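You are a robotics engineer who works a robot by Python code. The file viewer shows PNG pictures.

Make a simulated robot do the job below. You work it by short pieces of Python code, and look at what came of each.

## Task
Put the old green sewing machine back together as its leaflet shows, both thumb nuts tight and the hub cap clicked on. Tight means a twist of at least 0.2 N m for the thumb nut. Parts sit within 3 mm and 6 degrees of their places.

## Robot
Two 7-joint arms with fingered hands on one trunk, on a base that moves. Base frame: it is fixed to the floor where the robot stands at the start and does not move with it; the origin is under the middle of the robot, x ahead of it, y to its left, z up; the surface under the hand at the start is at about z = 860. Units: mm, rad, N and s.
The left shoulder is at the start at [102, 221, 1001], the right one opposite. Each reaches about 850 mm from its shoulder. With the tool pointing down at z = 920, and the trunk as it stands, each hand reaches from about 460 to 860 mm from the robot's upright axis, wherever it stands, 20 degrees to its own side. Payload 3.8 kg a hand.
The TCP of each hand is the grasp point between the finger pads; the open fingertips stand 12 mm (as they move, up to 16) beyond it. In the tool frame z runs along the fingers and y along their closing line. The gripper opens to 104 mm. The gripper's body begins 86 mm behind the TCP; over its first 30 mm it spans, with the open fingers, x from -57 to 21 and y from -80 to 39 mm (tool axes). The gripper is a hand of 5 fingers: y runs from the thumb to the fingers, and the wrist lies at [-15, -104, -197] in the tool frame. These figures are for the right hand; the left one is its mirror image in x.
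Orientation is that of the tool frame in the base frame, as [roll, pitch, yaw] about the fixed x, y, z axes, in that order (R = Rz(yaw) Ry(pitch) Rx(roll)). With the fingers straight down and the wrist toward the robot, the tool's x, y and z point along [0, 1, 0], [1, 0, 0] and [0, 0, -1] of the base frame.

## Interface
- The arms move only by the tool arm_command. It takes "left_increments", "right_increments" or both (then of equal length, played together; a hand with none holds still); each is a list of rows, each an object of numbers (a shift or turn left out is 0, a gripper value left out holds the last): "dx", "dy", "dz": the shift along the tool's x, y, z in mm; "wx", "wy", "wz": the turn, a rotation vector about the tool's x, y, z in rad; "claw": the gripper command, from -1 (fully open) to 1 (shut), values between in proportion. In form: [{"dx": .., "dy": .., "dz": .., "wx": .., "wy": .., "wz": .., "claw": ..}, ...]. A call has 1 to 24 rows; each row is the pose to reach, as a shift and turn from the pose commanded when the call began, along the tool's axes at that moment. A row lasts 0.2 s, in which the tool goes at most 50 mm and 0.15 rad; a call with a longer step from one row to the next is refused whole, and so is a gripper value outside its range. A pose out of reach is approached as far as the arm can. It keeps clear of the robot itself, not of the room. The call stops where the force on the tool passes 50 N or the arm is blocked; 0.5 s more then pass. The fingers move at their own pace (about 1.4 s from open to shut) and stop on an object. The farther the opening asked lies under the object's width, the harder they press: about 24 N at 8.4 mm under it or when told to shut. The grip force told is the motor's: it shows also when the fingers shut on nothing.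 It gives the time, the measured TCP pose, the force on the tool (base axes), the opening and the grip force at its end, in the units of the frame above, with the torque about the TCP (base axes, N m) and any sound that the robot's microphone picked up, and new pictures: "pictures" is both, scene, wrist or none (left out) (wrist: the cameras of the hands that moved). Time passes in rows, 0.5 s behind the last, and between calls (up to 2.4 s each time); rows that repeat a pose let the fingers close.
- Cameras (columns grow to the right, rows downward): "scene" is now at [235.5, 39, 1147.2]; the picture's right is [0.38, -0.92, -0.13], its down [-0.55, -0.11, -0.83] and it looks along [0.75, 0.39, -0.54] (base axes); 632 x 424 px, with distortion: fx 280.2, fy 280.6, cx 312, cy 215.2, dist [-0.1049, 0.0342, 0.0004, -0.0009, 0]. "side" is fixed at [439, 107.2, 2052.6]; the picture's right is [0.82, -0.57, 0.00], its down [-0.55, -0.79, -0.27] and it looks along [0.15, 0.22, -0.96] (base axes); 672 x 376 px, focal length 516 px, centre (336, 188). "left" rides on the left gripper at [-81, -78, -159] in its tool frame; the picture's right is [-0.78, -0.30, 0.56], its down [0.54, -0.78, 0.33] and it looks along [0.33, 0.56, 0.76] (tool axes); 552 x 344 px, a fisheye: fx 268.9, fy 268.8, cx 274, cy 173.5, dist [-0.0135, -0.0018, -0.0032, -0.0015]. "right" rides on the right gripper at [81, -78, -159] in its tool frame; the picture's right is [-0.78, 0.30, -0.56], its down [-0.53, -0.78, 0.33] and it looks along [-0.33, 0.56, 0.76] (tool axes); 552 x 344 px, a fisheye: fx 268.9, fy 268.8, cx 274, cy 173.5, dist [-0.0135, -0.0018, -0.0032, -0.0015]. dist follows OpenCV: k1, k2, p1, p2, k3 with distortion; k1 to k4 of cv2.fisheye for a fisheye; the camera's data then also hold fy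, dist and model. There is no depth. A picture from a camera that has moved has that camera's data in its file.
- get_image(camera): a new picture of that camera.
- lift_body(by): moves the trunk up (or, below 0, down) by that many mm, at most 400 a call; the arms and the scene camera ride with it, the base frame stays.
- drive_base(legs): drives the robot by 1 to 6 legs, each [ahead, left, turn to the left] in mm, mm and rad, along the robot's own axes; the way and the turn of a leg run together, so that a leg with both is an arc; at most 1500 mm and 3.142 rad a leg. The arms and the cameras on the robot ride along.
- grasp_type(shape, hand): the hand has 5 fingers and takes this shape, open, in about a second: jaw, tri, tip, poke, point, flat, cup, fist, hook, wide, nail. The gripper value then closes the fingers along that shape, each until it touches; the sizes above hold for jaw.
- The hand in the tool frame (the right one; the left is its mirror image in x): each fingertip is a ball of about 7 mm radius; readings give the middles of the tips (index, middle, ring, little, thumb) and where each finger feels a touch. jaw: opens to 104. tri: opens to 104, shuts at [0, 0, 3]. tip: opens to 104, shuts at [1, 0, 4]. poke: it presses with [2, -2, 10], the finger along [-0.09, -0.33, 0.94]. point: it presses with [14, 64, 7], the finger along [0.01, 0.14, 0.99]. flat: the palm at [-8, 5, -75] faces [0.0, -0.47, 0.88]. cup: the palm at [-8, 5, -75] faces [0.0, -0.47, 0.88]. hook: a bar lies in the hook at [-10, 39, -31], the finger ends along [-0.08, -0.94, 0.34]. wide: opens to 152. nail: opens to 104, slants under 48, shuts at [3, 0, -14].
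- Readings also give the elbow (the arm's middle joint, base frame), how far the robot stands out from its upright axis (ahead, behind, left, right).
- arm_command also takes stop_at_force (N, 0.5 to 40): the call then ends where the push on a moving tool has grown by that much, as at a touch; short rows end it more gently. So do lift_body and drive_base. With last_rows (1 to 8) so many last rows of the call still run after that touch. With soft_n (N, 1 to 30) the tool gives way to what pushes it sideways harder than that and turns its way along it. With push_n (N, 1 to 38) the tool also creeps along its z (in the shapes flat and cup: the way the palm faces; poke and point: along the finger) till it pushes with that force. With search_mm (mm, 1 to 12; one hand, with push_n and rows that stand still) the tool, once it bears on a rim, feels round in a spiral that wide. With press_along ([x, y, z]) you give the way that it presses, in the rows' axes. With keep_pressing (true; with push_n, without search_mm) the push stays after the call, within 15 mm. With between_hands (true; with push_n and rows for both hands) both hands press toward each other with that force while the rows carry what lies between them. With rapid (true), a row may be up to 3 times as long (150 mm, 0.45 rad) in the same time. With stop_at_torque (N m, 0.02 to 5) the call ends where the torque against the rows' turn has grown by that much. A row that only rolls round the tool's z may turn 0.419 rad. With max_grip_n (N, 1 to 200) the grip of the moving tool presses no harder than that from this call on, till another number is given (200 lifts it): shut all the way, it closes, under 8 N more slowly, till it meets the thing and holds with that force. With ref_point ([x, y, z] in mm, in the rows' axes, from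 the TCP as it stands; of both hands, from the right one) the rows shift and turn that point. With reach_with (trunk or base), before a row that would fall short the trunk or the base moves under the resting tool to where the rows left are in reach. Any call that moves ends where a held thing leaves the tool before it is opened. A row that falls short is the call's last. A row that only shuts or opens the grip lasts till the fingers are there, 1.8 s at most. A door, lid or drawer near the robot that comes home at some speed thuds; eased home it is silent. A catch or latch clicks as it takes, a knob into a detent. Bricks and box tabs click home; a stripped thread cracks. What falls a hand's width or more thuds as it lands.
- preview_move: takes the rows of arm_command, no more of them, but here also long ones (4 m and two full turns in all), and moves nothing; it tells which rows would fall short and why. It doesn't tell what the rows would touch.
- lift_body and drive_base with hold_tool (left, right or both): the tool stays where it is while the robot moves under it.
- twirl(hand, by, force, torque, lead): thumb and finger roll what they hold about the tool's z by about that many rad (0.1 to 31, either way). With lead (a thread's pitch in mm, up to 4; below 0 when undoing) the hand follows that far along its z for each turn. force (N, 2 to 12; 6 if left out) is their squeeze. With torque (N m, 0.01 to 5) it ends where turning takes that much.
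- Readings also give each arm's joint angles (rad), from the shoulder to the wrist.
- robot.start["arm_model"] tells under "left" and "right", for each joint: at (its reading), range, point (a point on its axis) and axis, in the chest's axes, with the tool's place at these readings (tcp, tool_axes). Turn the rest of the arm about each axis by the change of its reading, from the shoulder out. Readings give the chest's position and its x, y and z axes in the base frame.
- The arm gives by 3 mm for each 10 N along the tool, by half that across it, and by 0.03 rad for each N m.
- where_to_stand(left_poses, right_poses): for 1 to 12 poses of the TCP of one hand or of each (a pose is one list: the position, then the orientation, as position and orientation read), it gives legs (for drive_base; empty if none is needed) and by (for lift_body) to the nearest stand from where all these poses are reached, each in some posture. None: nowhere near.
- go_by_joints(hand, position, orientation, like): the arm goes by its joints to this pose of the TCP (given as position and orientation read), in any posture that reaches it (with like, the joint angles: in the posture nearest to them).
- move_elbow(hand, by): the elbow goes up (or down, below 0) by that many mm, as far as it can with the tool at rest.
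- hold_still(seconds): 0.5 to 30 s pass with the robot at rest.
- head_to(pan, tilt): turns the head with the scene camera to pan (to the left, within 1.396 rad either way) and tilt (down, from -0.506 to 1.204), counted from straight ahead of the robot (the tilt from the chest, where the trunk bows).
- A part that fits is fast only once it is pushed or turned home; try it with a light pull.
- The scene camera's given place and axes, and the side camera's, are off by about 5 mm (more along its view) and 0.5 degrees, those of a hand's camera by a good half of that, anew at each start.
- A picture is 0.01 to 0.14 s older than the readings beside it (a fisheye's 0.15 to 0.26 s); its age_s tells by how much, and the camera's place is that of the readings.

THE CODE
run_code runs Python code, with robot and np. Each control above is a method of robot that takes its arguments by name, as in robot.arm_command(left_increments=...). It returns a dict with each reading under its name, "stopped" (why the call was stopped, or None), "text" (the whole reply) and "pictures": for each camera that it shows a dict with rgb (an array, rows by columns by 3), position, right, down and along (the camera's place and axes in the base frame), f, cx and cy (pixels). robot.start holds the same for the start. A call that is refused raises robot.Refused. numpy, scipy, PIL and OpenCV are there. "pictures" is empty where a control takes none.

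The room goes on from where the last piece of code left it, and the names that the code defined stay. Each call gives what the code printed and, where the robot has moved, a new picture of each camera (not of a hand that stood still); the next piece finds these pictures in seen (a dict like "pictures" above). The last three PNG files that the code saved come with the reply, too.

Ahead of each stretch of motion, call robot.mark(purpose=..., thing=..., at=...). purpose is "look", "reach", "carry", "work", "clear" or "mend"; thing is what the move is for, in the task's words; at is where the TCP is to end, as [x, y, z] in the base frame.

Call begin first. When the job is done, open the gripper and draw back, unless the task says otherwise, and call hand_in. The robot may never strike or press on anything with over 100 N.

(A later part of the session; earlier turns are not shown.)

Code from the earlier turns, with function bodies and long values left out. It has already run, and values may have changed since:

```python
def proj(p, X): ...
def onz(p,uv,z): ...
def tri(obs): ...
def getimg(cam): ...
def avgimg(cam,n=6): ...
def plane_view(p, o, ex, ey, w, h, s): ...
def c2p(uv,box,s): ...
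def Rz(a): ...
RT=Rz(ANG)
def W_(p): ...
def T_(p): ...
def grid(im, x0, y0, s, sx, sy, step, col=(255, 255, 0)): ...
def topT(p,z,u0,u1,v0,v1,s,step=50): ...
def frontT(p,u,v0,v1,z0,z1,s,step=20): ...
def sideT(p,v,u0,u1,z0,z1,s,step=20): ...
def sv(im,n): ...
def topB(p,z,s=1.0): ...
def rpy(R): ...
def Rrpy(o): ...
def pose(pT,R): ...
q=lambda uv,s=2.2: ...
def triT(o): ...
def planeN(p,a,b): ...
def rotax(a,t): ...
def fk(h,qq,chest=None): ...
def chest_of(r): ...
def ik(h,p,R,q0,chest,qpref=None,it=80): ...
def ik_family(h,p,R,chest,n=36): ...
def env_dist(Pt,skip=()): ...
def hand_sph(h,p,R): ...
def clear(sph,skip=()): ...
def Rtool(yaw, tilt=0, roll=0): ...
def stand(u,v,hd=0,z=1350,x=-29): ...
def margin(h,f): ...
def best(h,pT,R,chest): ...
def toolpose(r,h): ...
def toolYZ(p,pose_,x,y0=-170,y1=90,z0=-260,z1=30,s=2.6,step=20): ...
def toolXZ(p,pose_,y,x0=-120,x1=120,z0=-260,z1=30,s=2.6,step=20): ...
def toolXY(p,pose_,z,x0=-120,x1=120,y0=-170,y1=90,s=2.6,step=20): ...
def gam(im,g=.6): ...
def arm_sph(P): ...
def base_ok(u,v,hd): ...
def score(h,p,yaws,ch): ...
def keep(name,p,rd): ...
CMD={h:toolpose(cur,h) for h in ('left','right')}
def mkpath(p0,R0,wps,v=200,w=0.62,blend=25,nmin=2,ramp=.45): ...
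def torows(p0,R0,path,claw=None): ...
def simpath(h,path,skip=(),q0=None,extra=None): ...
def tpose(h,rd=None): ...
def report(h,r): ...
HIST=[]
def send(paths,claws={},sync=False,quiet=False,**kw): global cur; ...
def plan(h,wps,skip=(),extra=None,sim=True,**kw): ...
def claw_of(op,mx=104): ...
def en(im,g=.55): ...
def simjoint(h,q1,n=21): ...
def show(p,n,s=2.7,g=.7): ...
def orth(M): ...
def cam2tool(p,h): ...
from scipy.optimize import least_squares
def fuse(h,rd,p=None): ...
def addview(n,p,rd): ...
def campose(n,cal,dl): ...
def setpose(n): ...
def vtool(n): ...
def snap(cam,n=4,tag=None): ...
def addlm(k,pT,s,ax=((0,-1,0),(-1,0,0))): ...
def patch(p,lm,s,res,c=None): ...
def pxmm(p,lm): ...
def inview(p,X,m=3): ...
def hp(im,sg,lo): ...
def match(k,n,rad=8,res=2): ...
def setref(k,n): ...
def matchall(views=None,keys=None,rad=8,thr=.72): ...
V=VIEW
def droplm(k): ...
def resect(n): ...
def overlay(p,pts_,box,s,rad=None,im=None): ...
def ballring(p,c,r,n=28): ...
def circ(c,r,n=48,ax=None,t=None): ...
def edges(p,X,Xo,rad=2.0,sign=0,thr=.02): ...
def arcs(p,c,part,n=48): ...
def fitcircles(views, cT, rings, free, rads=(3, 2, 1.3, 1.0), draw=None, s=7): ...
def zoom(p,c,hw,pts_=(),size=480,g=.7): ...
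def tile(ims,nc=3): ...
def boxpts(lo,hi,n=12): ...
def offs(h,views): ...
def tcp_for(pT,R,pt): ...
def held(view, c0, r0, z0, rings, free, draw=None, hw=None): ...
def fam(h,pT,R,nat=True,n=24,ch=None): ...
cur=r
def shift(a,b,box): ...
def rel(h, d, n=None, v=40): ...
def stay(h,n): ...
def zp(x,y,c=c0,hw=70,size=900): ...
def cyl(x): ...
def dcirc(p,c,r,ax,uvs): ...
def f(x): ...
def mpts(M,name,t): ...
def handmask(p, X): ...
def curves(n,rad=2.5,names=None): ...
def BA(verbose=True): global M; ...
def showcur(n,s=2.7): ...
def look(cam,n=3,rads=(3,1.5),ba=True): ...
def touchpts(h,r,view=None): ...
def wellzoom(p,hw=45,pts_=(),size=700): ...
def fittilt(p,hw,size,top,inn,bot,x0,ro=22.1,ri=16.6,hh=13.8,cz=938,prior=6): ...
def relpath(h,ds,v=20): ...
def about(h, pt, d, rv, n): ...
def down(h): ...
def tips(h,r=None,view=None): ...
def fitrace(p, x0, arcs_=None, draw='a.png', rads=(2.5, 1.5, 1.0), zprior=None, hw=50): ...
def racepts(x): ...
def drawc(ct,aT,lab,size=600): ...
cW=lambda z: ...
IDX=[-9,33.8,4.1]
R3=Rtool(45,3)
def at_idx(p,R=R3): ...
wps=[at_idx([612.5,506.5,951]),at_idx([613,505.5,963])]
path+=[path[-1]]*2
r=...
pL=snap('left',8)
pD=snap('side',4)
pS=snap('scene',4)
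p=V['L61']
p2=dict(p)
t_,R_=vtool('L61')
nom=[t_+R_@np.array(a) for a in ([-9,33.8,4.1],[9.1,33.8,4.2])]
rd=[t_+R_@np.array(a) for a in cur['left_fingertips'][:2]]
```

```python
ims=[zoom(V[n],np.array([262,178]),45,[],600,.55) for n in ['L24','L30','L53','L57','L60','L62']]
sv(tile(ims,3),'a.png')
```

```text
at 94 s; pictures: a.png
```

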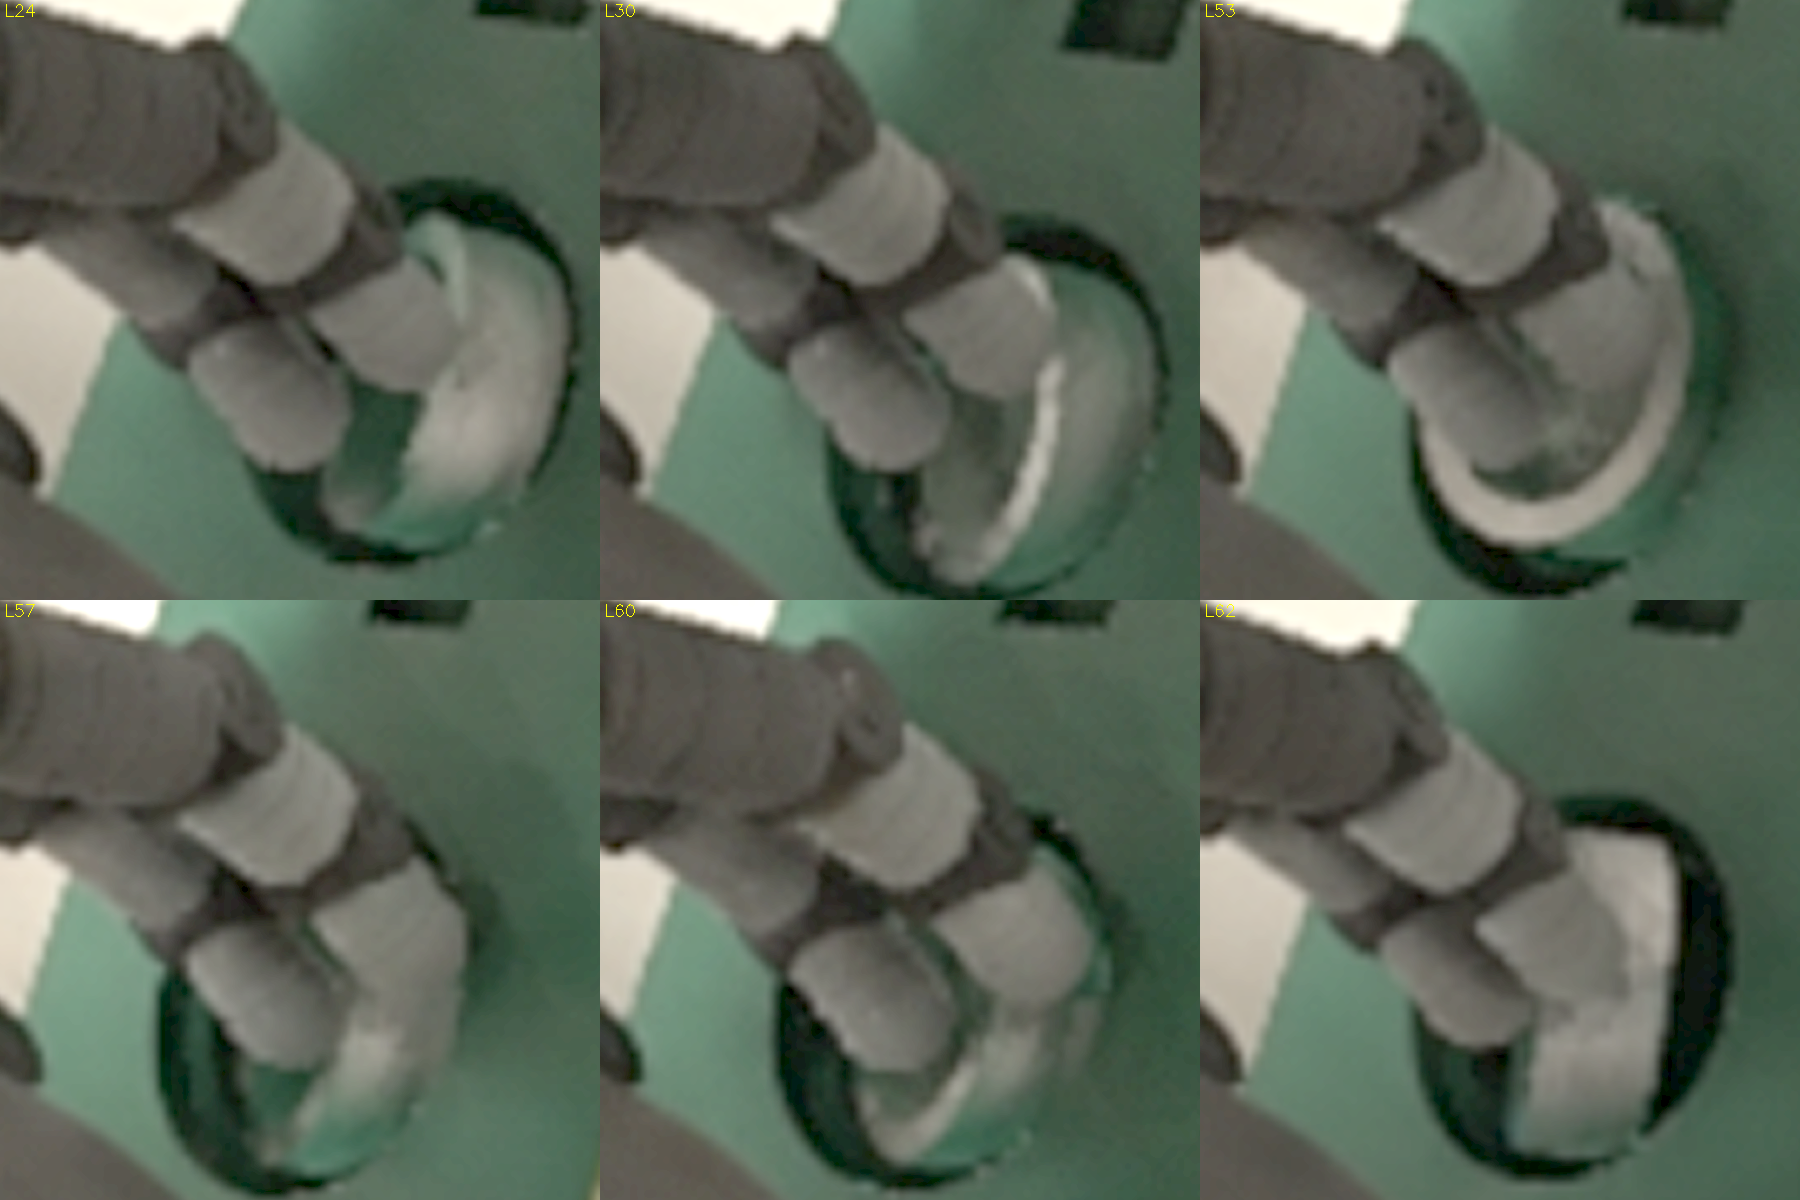

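```python
CMD['left']=path[-1]
robot.mark(purpose='mend',thing='hook race',at=W_([582,488,982]).tolist())
path=rel('left',[0,0,14],4); path+=[path[-1]]
r=send({'left':path},stop_at_force=8)
print(r['left_fingertips'],r.get('left_touch'))
pL=look('left'); print(tips('left',view=pL['name'])[[0,1,4]])
sv(tile([zoom(pL,np.array([268,185]),50,[],800,.55),wellzoom(snap('side',3),26,size=800)]),'a.png')
```

```text
left t=95.8 T [581.38 490.95 978.6 ] yaw 45.4 z [-0.05  0.03 -1.  ] F [-0.16 -0.68  0.4 ] Tq [-0.01  0.01 -0.01] open 52.0 grip 0.1 stop: None | cmd-meas [ 1.52 -3.15  2.97] 0.68
    {"left joints allow a turn about the tool's z of": [4.887, -0.175]}
[[-7.8, 33.1, 3.7], [8.5, 33.1, 4.5], [24.5, -6.3, -55.5], [36.0, -7.4, -62.1], [-0.3, -34.0, 3.5]] None
view L65
 tcp [581.66 490.03 977.5 ] cmd-act [-0.29  0.92  1.1 ] tilt [-47.42  35.24] pts 3 crv 113
[[610.27 508.26 973.08]
 [598.65 519.72 973.24]
 [557.84 465.74 974.27]]
view D66
at 96 s; pictures: scene, left, side, a.png
```

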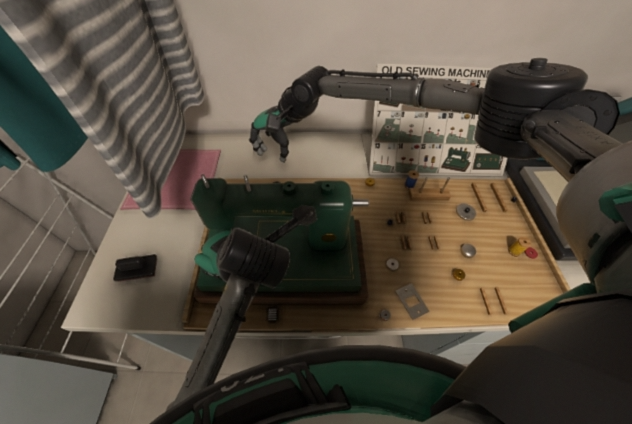

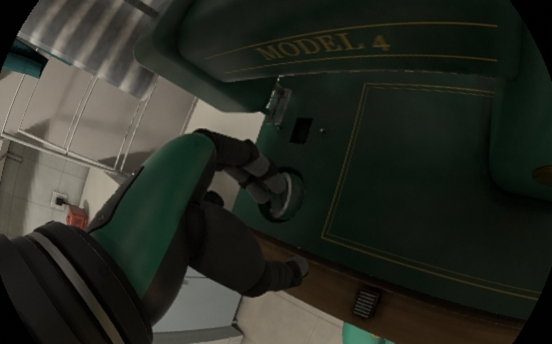

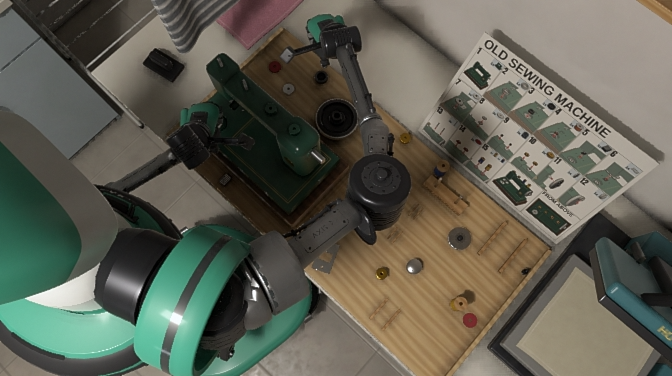

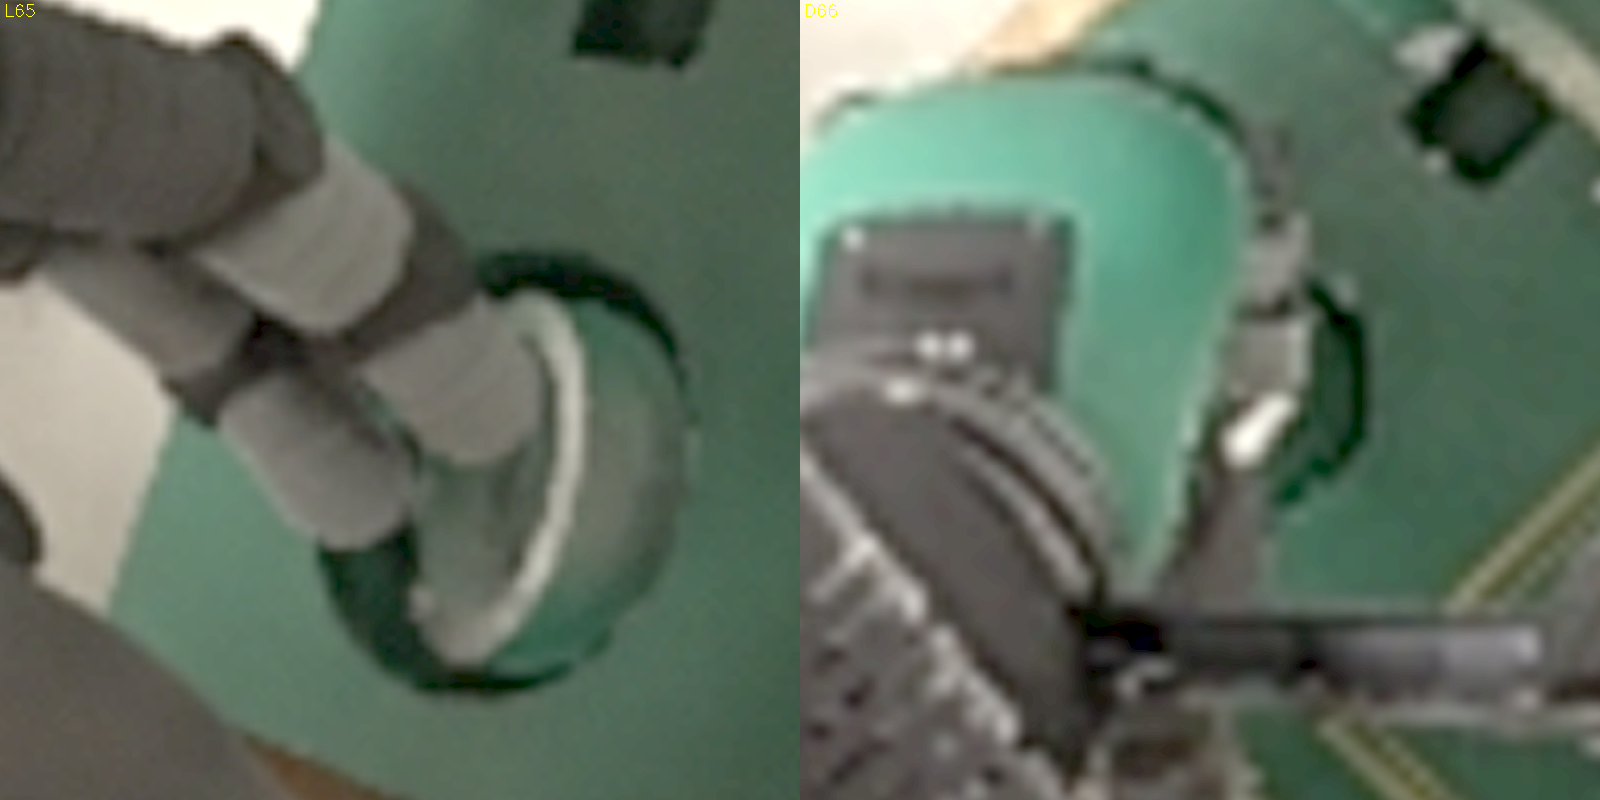

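```python
pL=look('left',6); p=pL
t=np.radians(25); dh=np.array([np.cos(np.radians(-75)),np.sin(np.radians(-75)),0]); aT=-dh*np.sin(t)+[0,0,np.cos(t)]
x=fitrace(p,[605,528,940,aT[0],aT[1]],[(22.1,0,180,380,-1),(16.6,0,200,340,1)],rads=(3,2,1.2),hw=38); racepts(x)
p=V['L21']
x=fitrace(p,[605,528,938,aT[0],aT[1]],[(22.1,0,20,190,-1),(22.1,0,230,360,-1),(16.6,0,220,350,1),(22.1,-13.8,220,340,-1)],rads=(4,3,2,1.2),hw=45,draw='b.png'); racepts(x)
```

```text
view L67
 tcp [581.64 490.04 977.61] cmd-act [-0.27  0.92  0.99] tilt [-47.34  35.23] pts 3 crv 113
[605.11 526.97 942.37  -0.11   0.47] n 85 med 0.13 tilt 27.3
 bottom centre off [ 0.89 -5.62 -4.18]
   high top [609.66 507.89 952.56] radial 18.9
   high bot [611.13 501.7  940.31] radial 25.3
   low top [600.57 546.05 932.18] radial -20.3
   low inner [601.7  541.3  934.72] radial -15.4
   low bot [602.04 539.86 919.94] radial -13.9
[ 0.23 -0.97]
[602.95 535.55 922.88  -0.2    0.34] n 74 med 0.26 tilt 22.7
 bottom centre off [ -0.02   4.53 -24.13]
   high top [613.3  518.03 931.48] radial 11.1
   high bot [616.03 513.4  918.77] radial 16.4
   low top [592.59 553.08 914.28] radial -29.6
   low inner [595.17 548.72 916.42] radial -24.6
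   low bot [595.32 548.46 901.57] radial -24.3
[ 0.51 -0.86]
at 96 s; pictures: a.png, b.png
```

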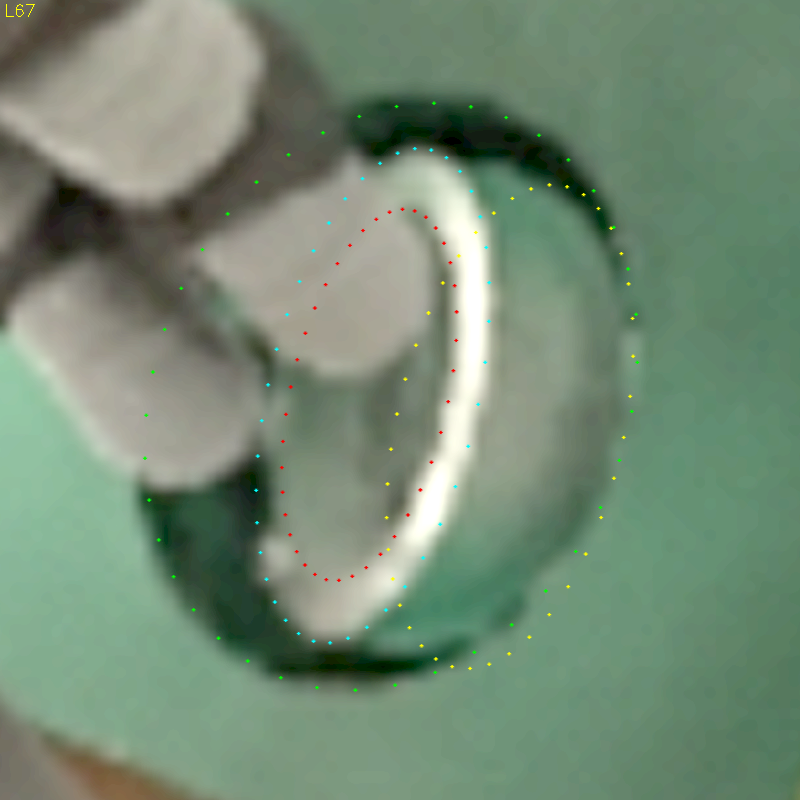

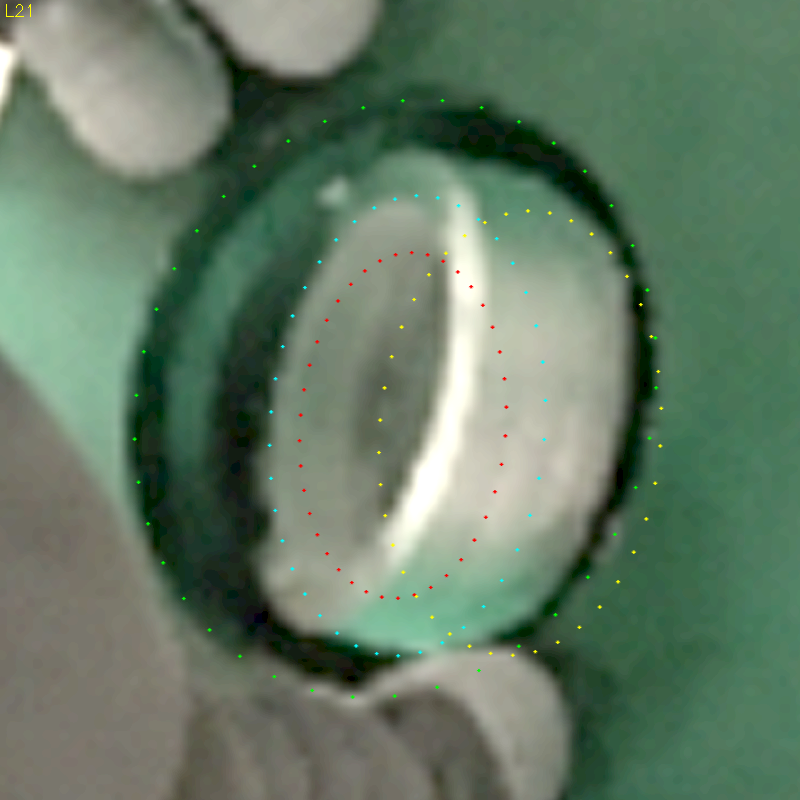

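```python
CMD['left']=path[-1]
print('cmd-act',T_(CMD['left'][0]-vtool('L67')[0]))
R5=Rtool(28,5)
robot.mark(purpose='mend',thing='hook race',at=W_(at_idx([606.8,523.4,941.5],R5)[0]).tolist())
wps=[at_idx([606.8,523.4,964],R5),at_idx([606.8,523.4,956],R5)]
path=plan('left',wps,v=50,blend=4); path+=[path[-1]]*2; print(len(path))
r=send({'left':path})
pL=look('left'); print(tips('left',view=pL['name'])[[0,1,4]])
sv(wellzoom(pL,42,size=800),'a.png')
```

```text
cmd-act [ 1.25 -2.23  3.96]
 sim left rows 7 ik True hand (24.3, 'head', 15, 0) arm (153.1, 'pillar', 11, 0) jmargin 0.21 elbow [ 203.  610. 1061.] q [-0.04  0.23 -0.78  2.16 -0.43 -1.62  0.83]
 preview: every row is in reach
9
left t=97.6 T [570.86 517.34 957.5 ] yaw 28.4 z [-0.05  0.07 -1.  ] F [-0.85 -0.12 -0.4 ] Tq [ 0.02 -0.02  0.  ] open 52.0 grip 0.1 stop: None | cmd-meas [ 2.05 -2.21  3.37] 0.63
    {'left_mean force': [-0.1, -0.2, -0.27], 'right_mean force': [0.0, -0.02, 0.01], "left joints allow a turn about the tool's z of": [4.538, -0.524]}
view L68
 tcp [570.95 517.09 957.99] cmd-act [-0.09  0.25 -0.49] tilt [-48.44  71.31] pts 4 crv 122
[[603.57 526.28 953.35]
 [595.81 540.62 953.95]
 [541.03 500.88 954.77]]
at 98 s; pictures: scene, left, side, a.png
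```

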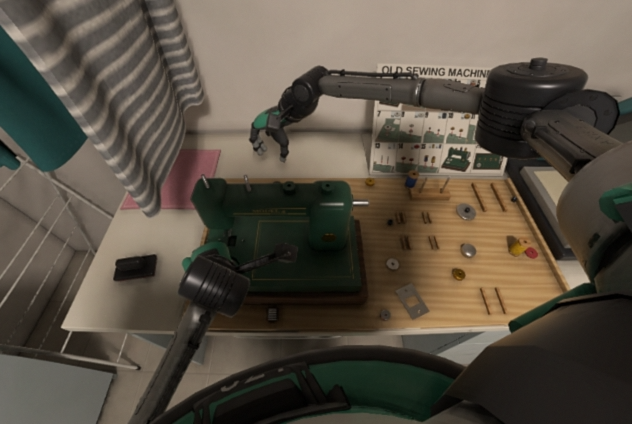

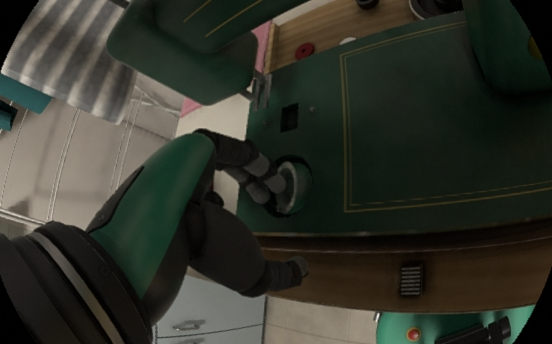

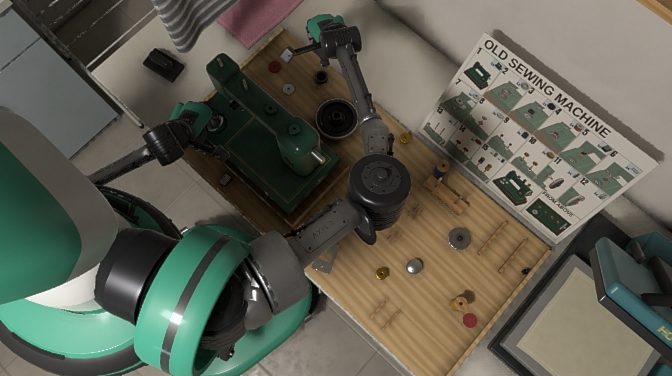

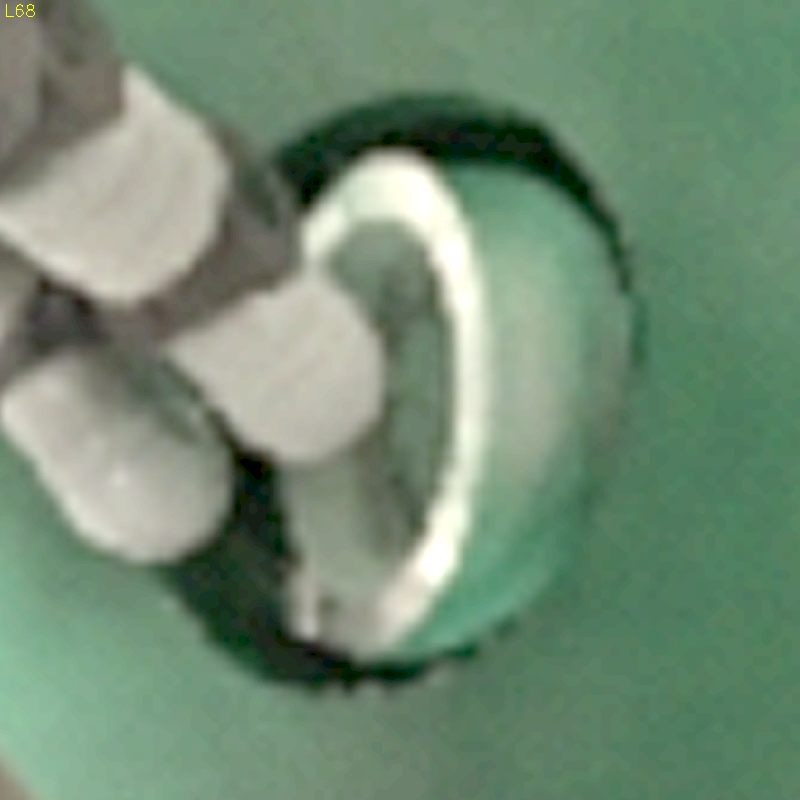

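```python
def ringx(x,r,dz,t):
    c,ax=cyl(x); a=RT[:,0]-ax*(ax@RT[:,0]); a/=np.linalg.norm(a); b=np.cross(ax,a); return c+dz*ax+r*(np.cos(t)[:,None]*a+np.sin(t)[:,None]*b)
def fitrace2(VA,x0,rads=(2.5,1.5,1.),ro=22.1,ri=16.6,hh=13.8,draw='a.png',freer=False):
    x=np.r_[x0,0.]
    for rad in rads:
        E=[]
        for n,arcs_ in VA.items():
            for (r_,dz,a0,a1,sg) in arcs_:
                t=np.radians(np.arange(a0,a1,4.)); uv,nr,ok=edges(V[n],ringx(x,r_,dz,t),ringx(x,r_+1,dz,t),rad,sg); E.append((n,r_,dz,t[ok],uv[ok],nr[ok]))
        def f(x): return np.concatenate([((proj(V[n],ringx(x,r_+x[5]*(r_==ro),dz,t))-uv)*nr).sum(1) for n,r_,dz,t,uv,nr in E if len(t)]+[[x[5]*(.1 if freer else 50)]])
        so=least_squares(f,x,x_scale=[1,1,1,.03,.03,1],loss='soft_l1',f_scale=.25); x=so.x
    print(x,'n',len(so.fun),'med %.2f'%np.median(np.abs(so.fun)),'tilt %.1f'%np.degrees(np.hypot(x[3],x[4])))
    c,ax=cyl(x)
    if draw: sv(tile([wellzoom(V[n],38,[circ(c,ro,40,ax),circ(c,ri,40,ax),circ(c-hh*ax,ro,40,ax)],size=700) for n in VA]),draw)
    return x[:5]
x=fitrace2({'L67':[(22.1,0,180,380,-1),(16.6,0,200,340,1)],'L68':[(22.1,0,190,420,-1),(16.6,0,220,400,1)]},[605,528.5,940.5,-.11,.47],freer=True); racepts(x)
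print(cur['left_fingertips'])
```

```text
[605.37 529.32 939.18  -0.11   0.47   0.31] n 184 med 0.14 tilt 27.8
   high top [609.82 510.32 949.54] radial 16.6
   high bot [611.29 504.01 937.35] radial 23.1
   low top [600.92 548.33 928.82] radial -22.4
   low inner [602.03 543.6  931.4 ] radial -17.6
   low bot [602.4  542.03 916.63] radial -16.0
[ 0.23 -0.97]
[[-7.8, 33.1, 3.7], [8.5, 33.1, 4.5], [24.5, -6.3, -55.5], [36.0, -7.4, -62.1], [-0.3, -34.0, 3.5]]
at 98 s; pictures: a.png
```

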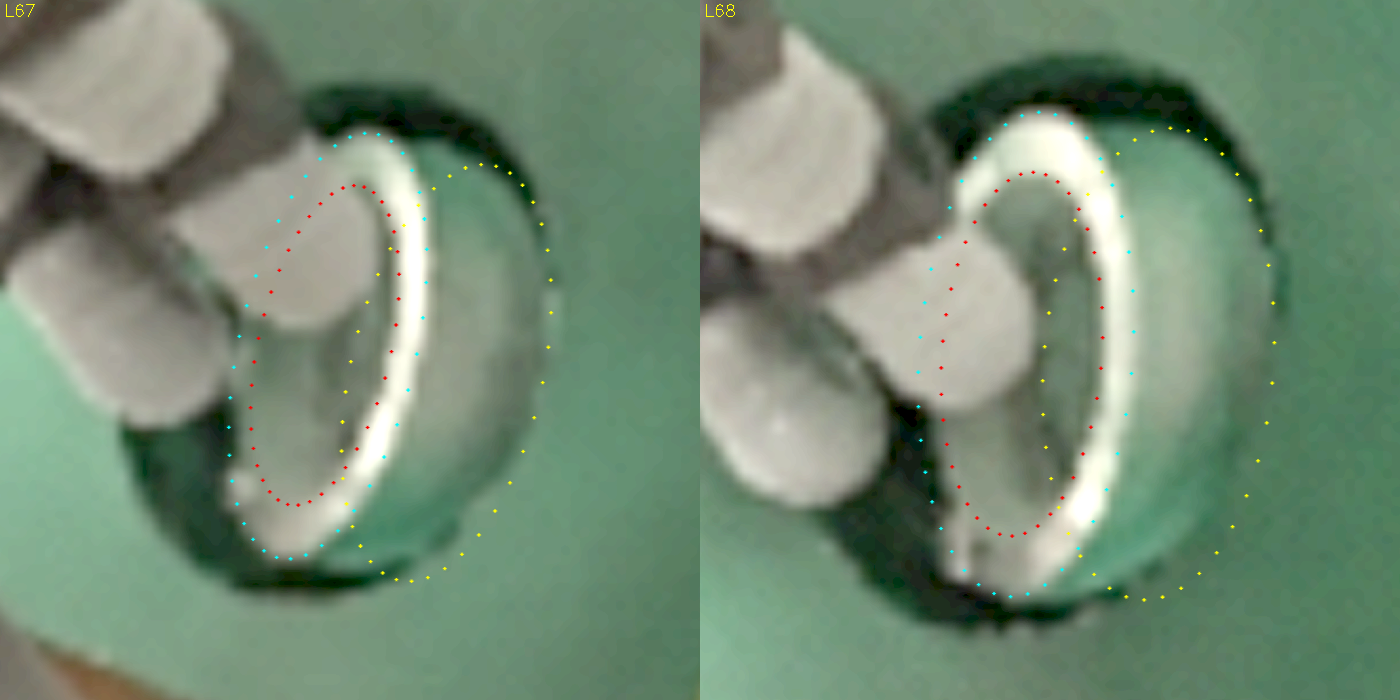

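```python
CMD['left']=tuple(a.copy() for a in vtool('L68'))
IDX=[-8.4,33.4,3.9]
wps=[at_idx([606.4,524.2,950],R5),at_idx([606.6,523.8,941.5],R5)]
path=plan('left',wps,v=25,blend=2,sim=False); path+=[path[-1]]; print(len(path))
r=send({'left':path},stop_at_force=4)
pL=look('left'); print(tips('left',view=pL['name'])[[0,1,4]]); print(touchpts('left',r,pL['name']))
sv(wellzoom(pL,42,size=800),'a.png')
```

```text
6
left t=99.0 T [573.39 514.92 945.2 ] yaw 28.0 z [-0.05  0.08 -1.  ] F [-0.45  0.72  0.2 ] Tq [ 0.01 -0.03 -0.04] open 52.0 grip 0.0 stop: None | cmd-meas [-0.05  0.29  0.92] 0.46
    {"left joints allow a turn about the tool's z of": [4.538, -0.524]}
view L69
 tcp [573.93 515.31 946.79] cmd-act [-0.59 -0.1  -0.68] tilt [-47.98  78.82] pts 3 crv 120
[[606.63 524.25 942.21]
 [598.99 538.66 942.91]
 [543.87 499.38 943.47]]
[]
at 99 s; pictures: scene, left, side, a.png
```

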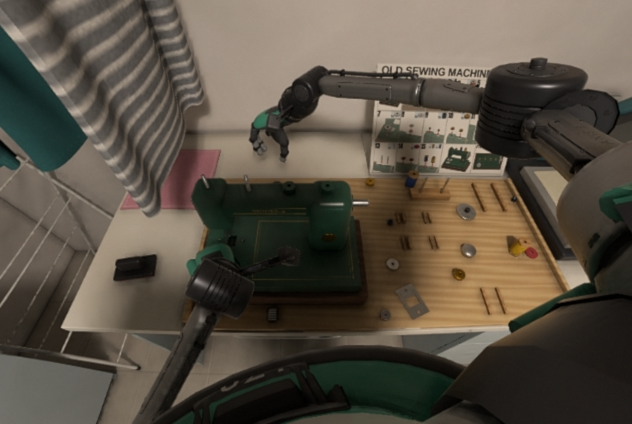

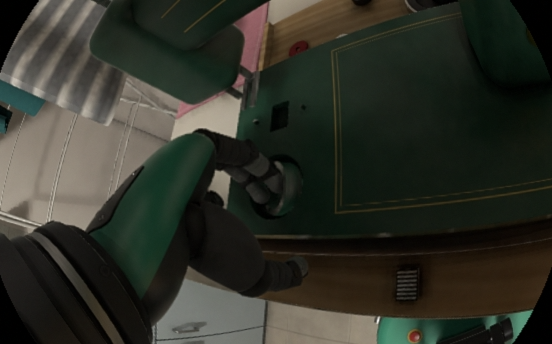

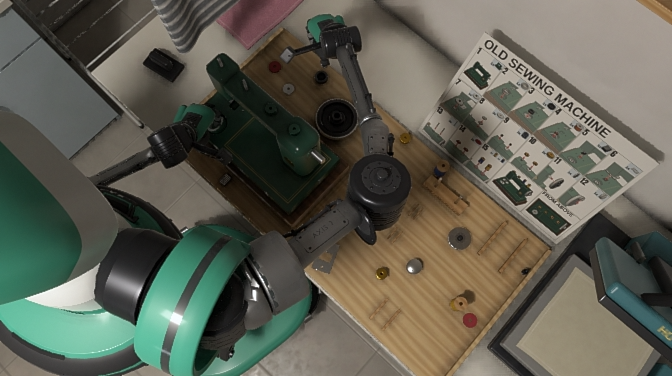

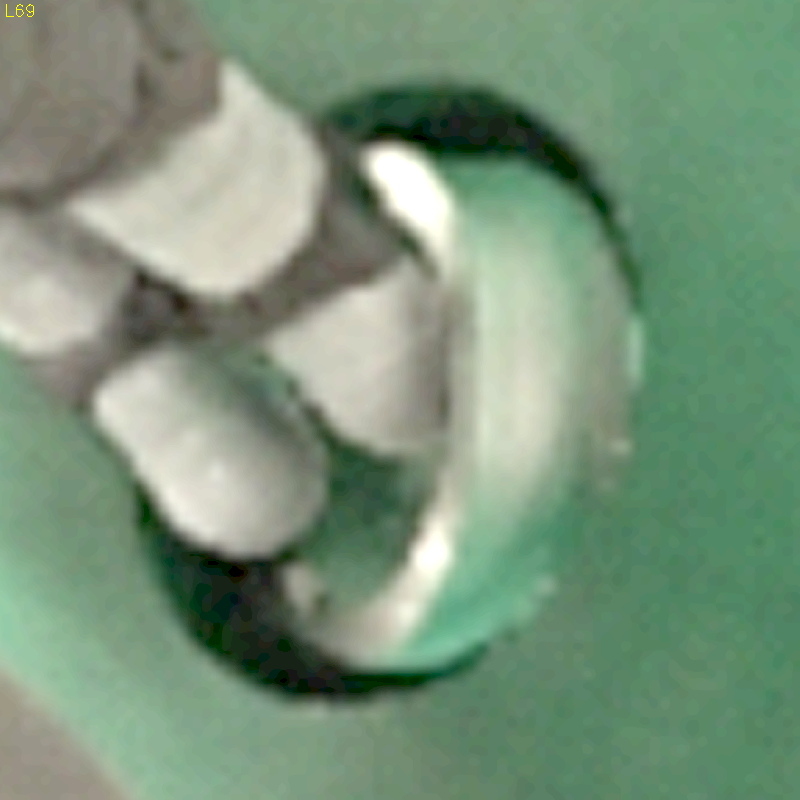

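```python
wps=[at_idx([607.3,521.6,941.8],R5),at_idx([611.4,511.4,949.5],R5)]
path=plan('left',wps,v=14,blend=2,sim=False); path+=[path[-1]]; print(len(path))
r=send({'left':path},stop_at_force=12)
pL=look('left'); print(tips('left',view=pL['name'])[[0,1,4]]); print(touchpts('left',r,pL['name']))
x=fitrace(pL,[607.5,522.3,950.3,0,0],[(22.1,0,150,260,-1),(22.1,0,320,380,-1),(16.6,0,170,260,1)],rads=(4,3,2,1.2),zprior=(950.3,1),hw=42); racepts(x)
```

```text
9
left t=101.1 T [579.61 502.12 953.7 ] yaw 28.1 z [-0.05  0.08 -0.99] F [-0.82  1.83 -0.4 ] Tq [ 0.01 -0.01  0.05] open 52.3 grip 0.1 stop: None | cmd-meas [-1.47  0.69  0.42] 0.48
    {'left_touch': [[-13.7, 32.6, 5.8], [13.3, 32.4, 12.1], None, None, None], "left joints allow a turn about the tool's z of": [4.538, -0.524]}
view L70
 tcp [578.68 503.07 954.17] cmd-act [-0.54 -0.26 -0.05] tilt [-48.03  82.  ] pts 3 crv 116
[[611.57 510.45 949.47]
 [602.83 526.15 950.68]
 [548.67 487.05 950.78]]
[array([613.57, 506.9 , 946.97]), array([600.42, 531.02, 943.26]), None, None, None]
[604.19 514.02 956.2    0.13   0.37] n 36 med 0.34 tilt 22.3
 bottom centre off [ -3.33 -17.33   9.14]
   high top [597.16 494.85 964.64] radial 32.6
   high bot [595.34 489.9  951.89] radial 37.8
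   low top [611.22 533.19 947.75] radial -8.3
   low inner [609.47 528.42 949.85] radial -3.2
   low bot [609.41 528.24 935.  ] radial -3.0
[-0.34 -0.94]
at 101 s; pictures: scene, left, side, a.png
```

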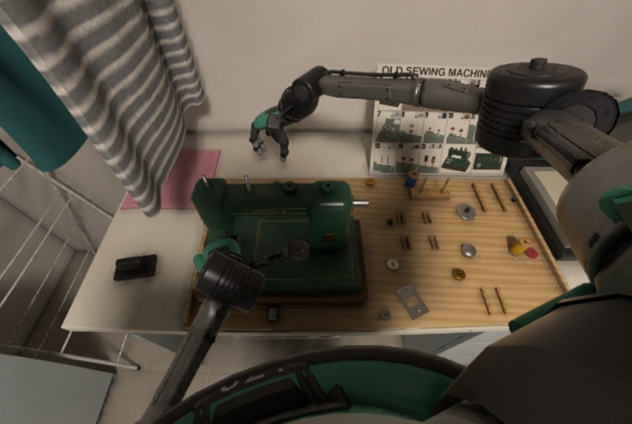

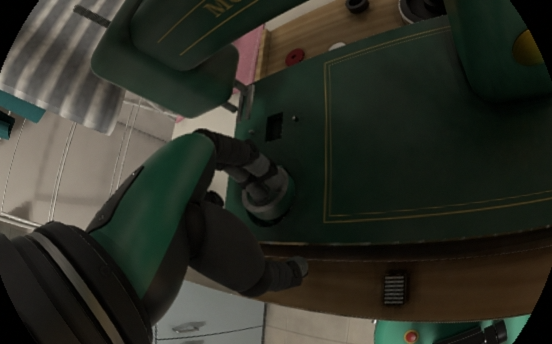

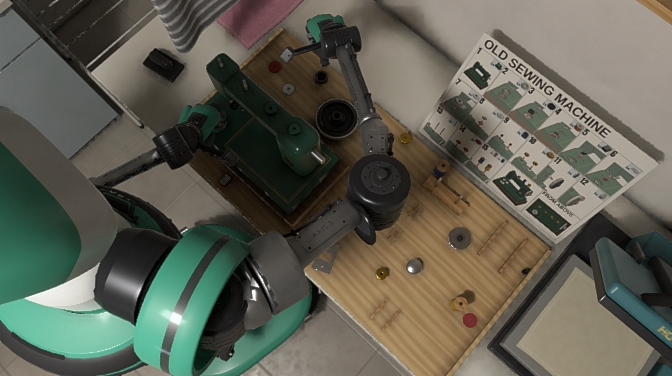

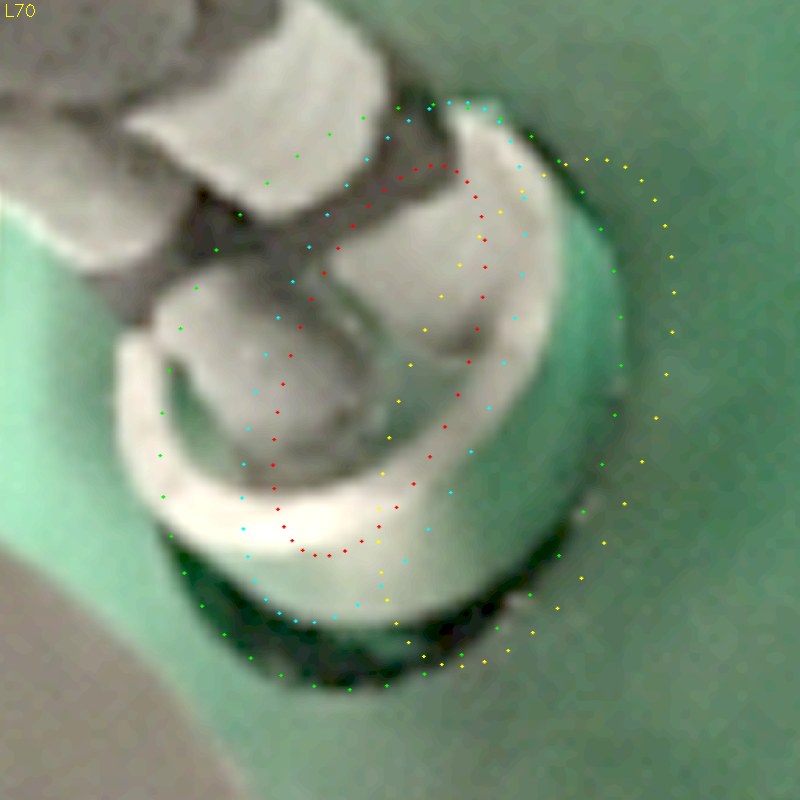

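```python
p=V['L70']
top=[(118,350),(114,420),(135,485),(190,535),(270,555),(360,540),(440,495),(510,420),(552,330),(562,240),(540,170),(495,120)]
inn=[(165,375),(175,440),(215,480),(275,493),(345,482),(420,440),(470,385)]
bot=[(250,590),(310,618),(380,627),(450,612),(520,570),(575,505),(612,420),(627,330),(612,255)]
c,ax,dh=fittilt(p,42,800,top,inn,bot,[609,522,953,.1,-.1])
aT=T_(ax); x=fitrace(p,[*T_(c),aT[0],aT[1]],[(22.1,0,110,260,-1),(22.1,0,300,360,-1),(16.6,0,140,250,1),(22.1,-13.8,170,260,-1)],rads=(2,1.2),hw=42); racepts(x)
```

```text
[609.32 523.32 951.61   0.26  -0.15] res 0.27 tilt 17.2 high dir [-0.86  0.51]
   high top [591.11 534.02 958.13] radial 16.4
   high bot [587.6  536.08 944.94] radial 20.5
   low top [627.53 512.63 945.09] radial -25.8
   low bot [624.02 514.69 931.9 ] radial -21.7
[609.08 522.08 952.94   0.27  -0.11] n 92 med 0.21 tilt 16.8
 bottom centre off [-0.32 -2.76  5.44]
   high top [589.58 530.27 959.37] radial 16.4
   high bot [585.88 531.82 946.16] radial 20.4
   low top [628.58 513.9  946.52] radial -25.9
   low inner [623.72 515.94 948.12] radial -20.7
   low bot [624.88 515.45 933.31] radial -21.9
[-0.92  0.39]
at 101 s; pictures: a.png
```

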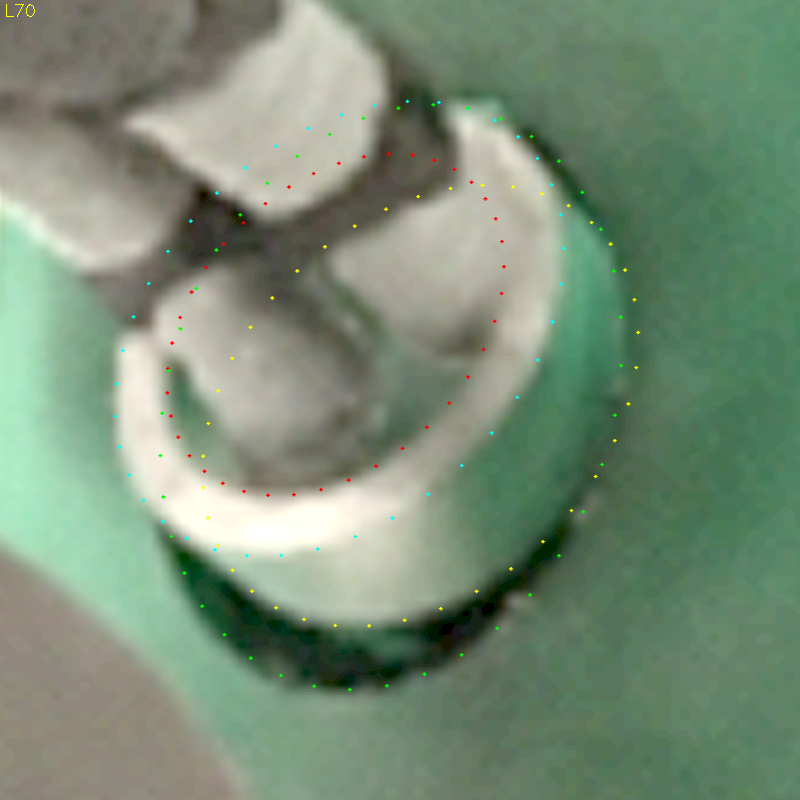

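```python
cam=T_(p['position']); c,ax=cyl(x); cT=T_(c); aT=T_(ax); d_=(cT-cam)/np.linalg.norm(cT-cam); print(cam,d_)
a=np.array([1,0,0.])-aT*aT[0]; a/=np.linalg.norm(a); b=np.cross(aT,a); t=np.radians(np.arange(-180,180,3.))
for s in (-4,-3,-2,-1,0,1,2):
    C=cT+s*d_; P=np.vstack([C-h*aT+22.1*(np.cos(t)[:,None]*a+np.sin(t)[:,None]*b) for h in np.linspace(0,13.8,40)]); rr=np.hypot(P[:,0]-605.7,P[:,1]-526.4); an=np.degrees(np.arctan2(P[:,1]-526.4,P[:,0]-605.7))
    o=[]
    for zl in (941.6,936.6,934.3):
        m=P[:,2]<zl
        if m.any(): i=np.argmax(np.where(m,rr,0)); o.append('%.1f@%d'%(rr[i],an[i]))
        else: o.append('-')
    fl=C-11*aT; print(s,C,o,'zmin %.1f'%P[:,2].min(),'idx r %.1f h %.1f'%(np.linalg.norm(np.cross(np.array([611.57,510.45,949.47])-fl,aT)),(np.array([611.57,510.45,949.47])-fl)@aT),'mid h %.1f'%((np.array([602.83,526.15,950.68])-fl)@aT))
```

```text
[ 556.89  380.92 1107.6 ] [ 0.24  0.65 -0.72]
-4 [608.11 519.47 955.81] ['27.6@-101', '24.4@-53', '-'] zmin 936.2 idx r 10.8 h 6.9 mid h 3.9
-3 [608.35 520.12 955.09] ['26.9@-103', '25.1@-65', '-'] zmin 935.5 idx r 11.1 h 7.6 mid h 4.6
-2 [608.6  520.78 954.38] ['26.4@-95', '25.1@-71', '-'] zmin 934.7 idx r 11.5 h 8.3 mid h 5.3
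-1 [608.84 521.43 953.66] ['25.8@-73', '24.9@-78', '23.1@-46'] zmin 934.0 idx r 11.9 h 9.0 mid h 6.0
0 [609.08 522.08 952.94] ['25.4@-63', '24.6@-85', '23.5@-58'] zmin 933.3 idx r 12.3 h 9.7 mid h 6.7
1 [609.32 522.74 952.23] ['25.2@-54', '24.1@-81', '23.5@-68'] zmin 932.6 idx r 12.8 h 10.3 mid h 7.4
2 [609.56 523.39 951.51] ['25.0@-39', '23.7@-65', '23.2@-75'] zmin 931.9 idx r 13.3 h 11.0 mid h 8.1
at 101 s; pictures: none, as the robot has not moved
```

```python
path=rel('left',[-1.3,2.4,-3.0],5); path+=[path[-1]]*2
r=send({'left':path},stop_at_force=6)
pL=look('left'); print(tips('left',view=pL['name'])[[0,1,4]]); print(touchpts('left',r,pL['name']))
sv(wellzoom(pL,42,[circ(W_([605.7,526.4,948]),22.1,36),circ(W_([605.7,526.4,948]),16.6,36)],size=800),'a.png')
```

```text
left t=102.7 T [578.59 505.33 950.6 ] yaw 28.0 z [-0.05  0.08 -1.  ] F [0.13 1.92 0.3 ] Tq [ 0.02 -0.    0.05] open 52.2 grip 0.0 stop: None | cmd-meas [-1.75 -0.12  0.52] 0.38
    {'left_mean force': [-0.26, 1.16, 0.95], 'left_touch': [[-14.5, 32.6, 3.3], None, None, None, None], 'right_mean force': [-0.16, -0.23, -0.15], "left joints allow a turn about the tool's z of": [4.538, -0.524]}
view L71
 tcp [577.35 505.11 951.68] cmd-act [-0.51  0.1  -0.56] tilt [-46.74  79.57] pts 4 crv 119
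[[610.25 512.47 947.  ]
 [602.47 527.87 948.3 ]
 [547.33 489.11 948.29]]
[array([612.74, 508.  , 946.93]), None, None, None, None]
at 103 s; pictures: scene, side, a.png
```

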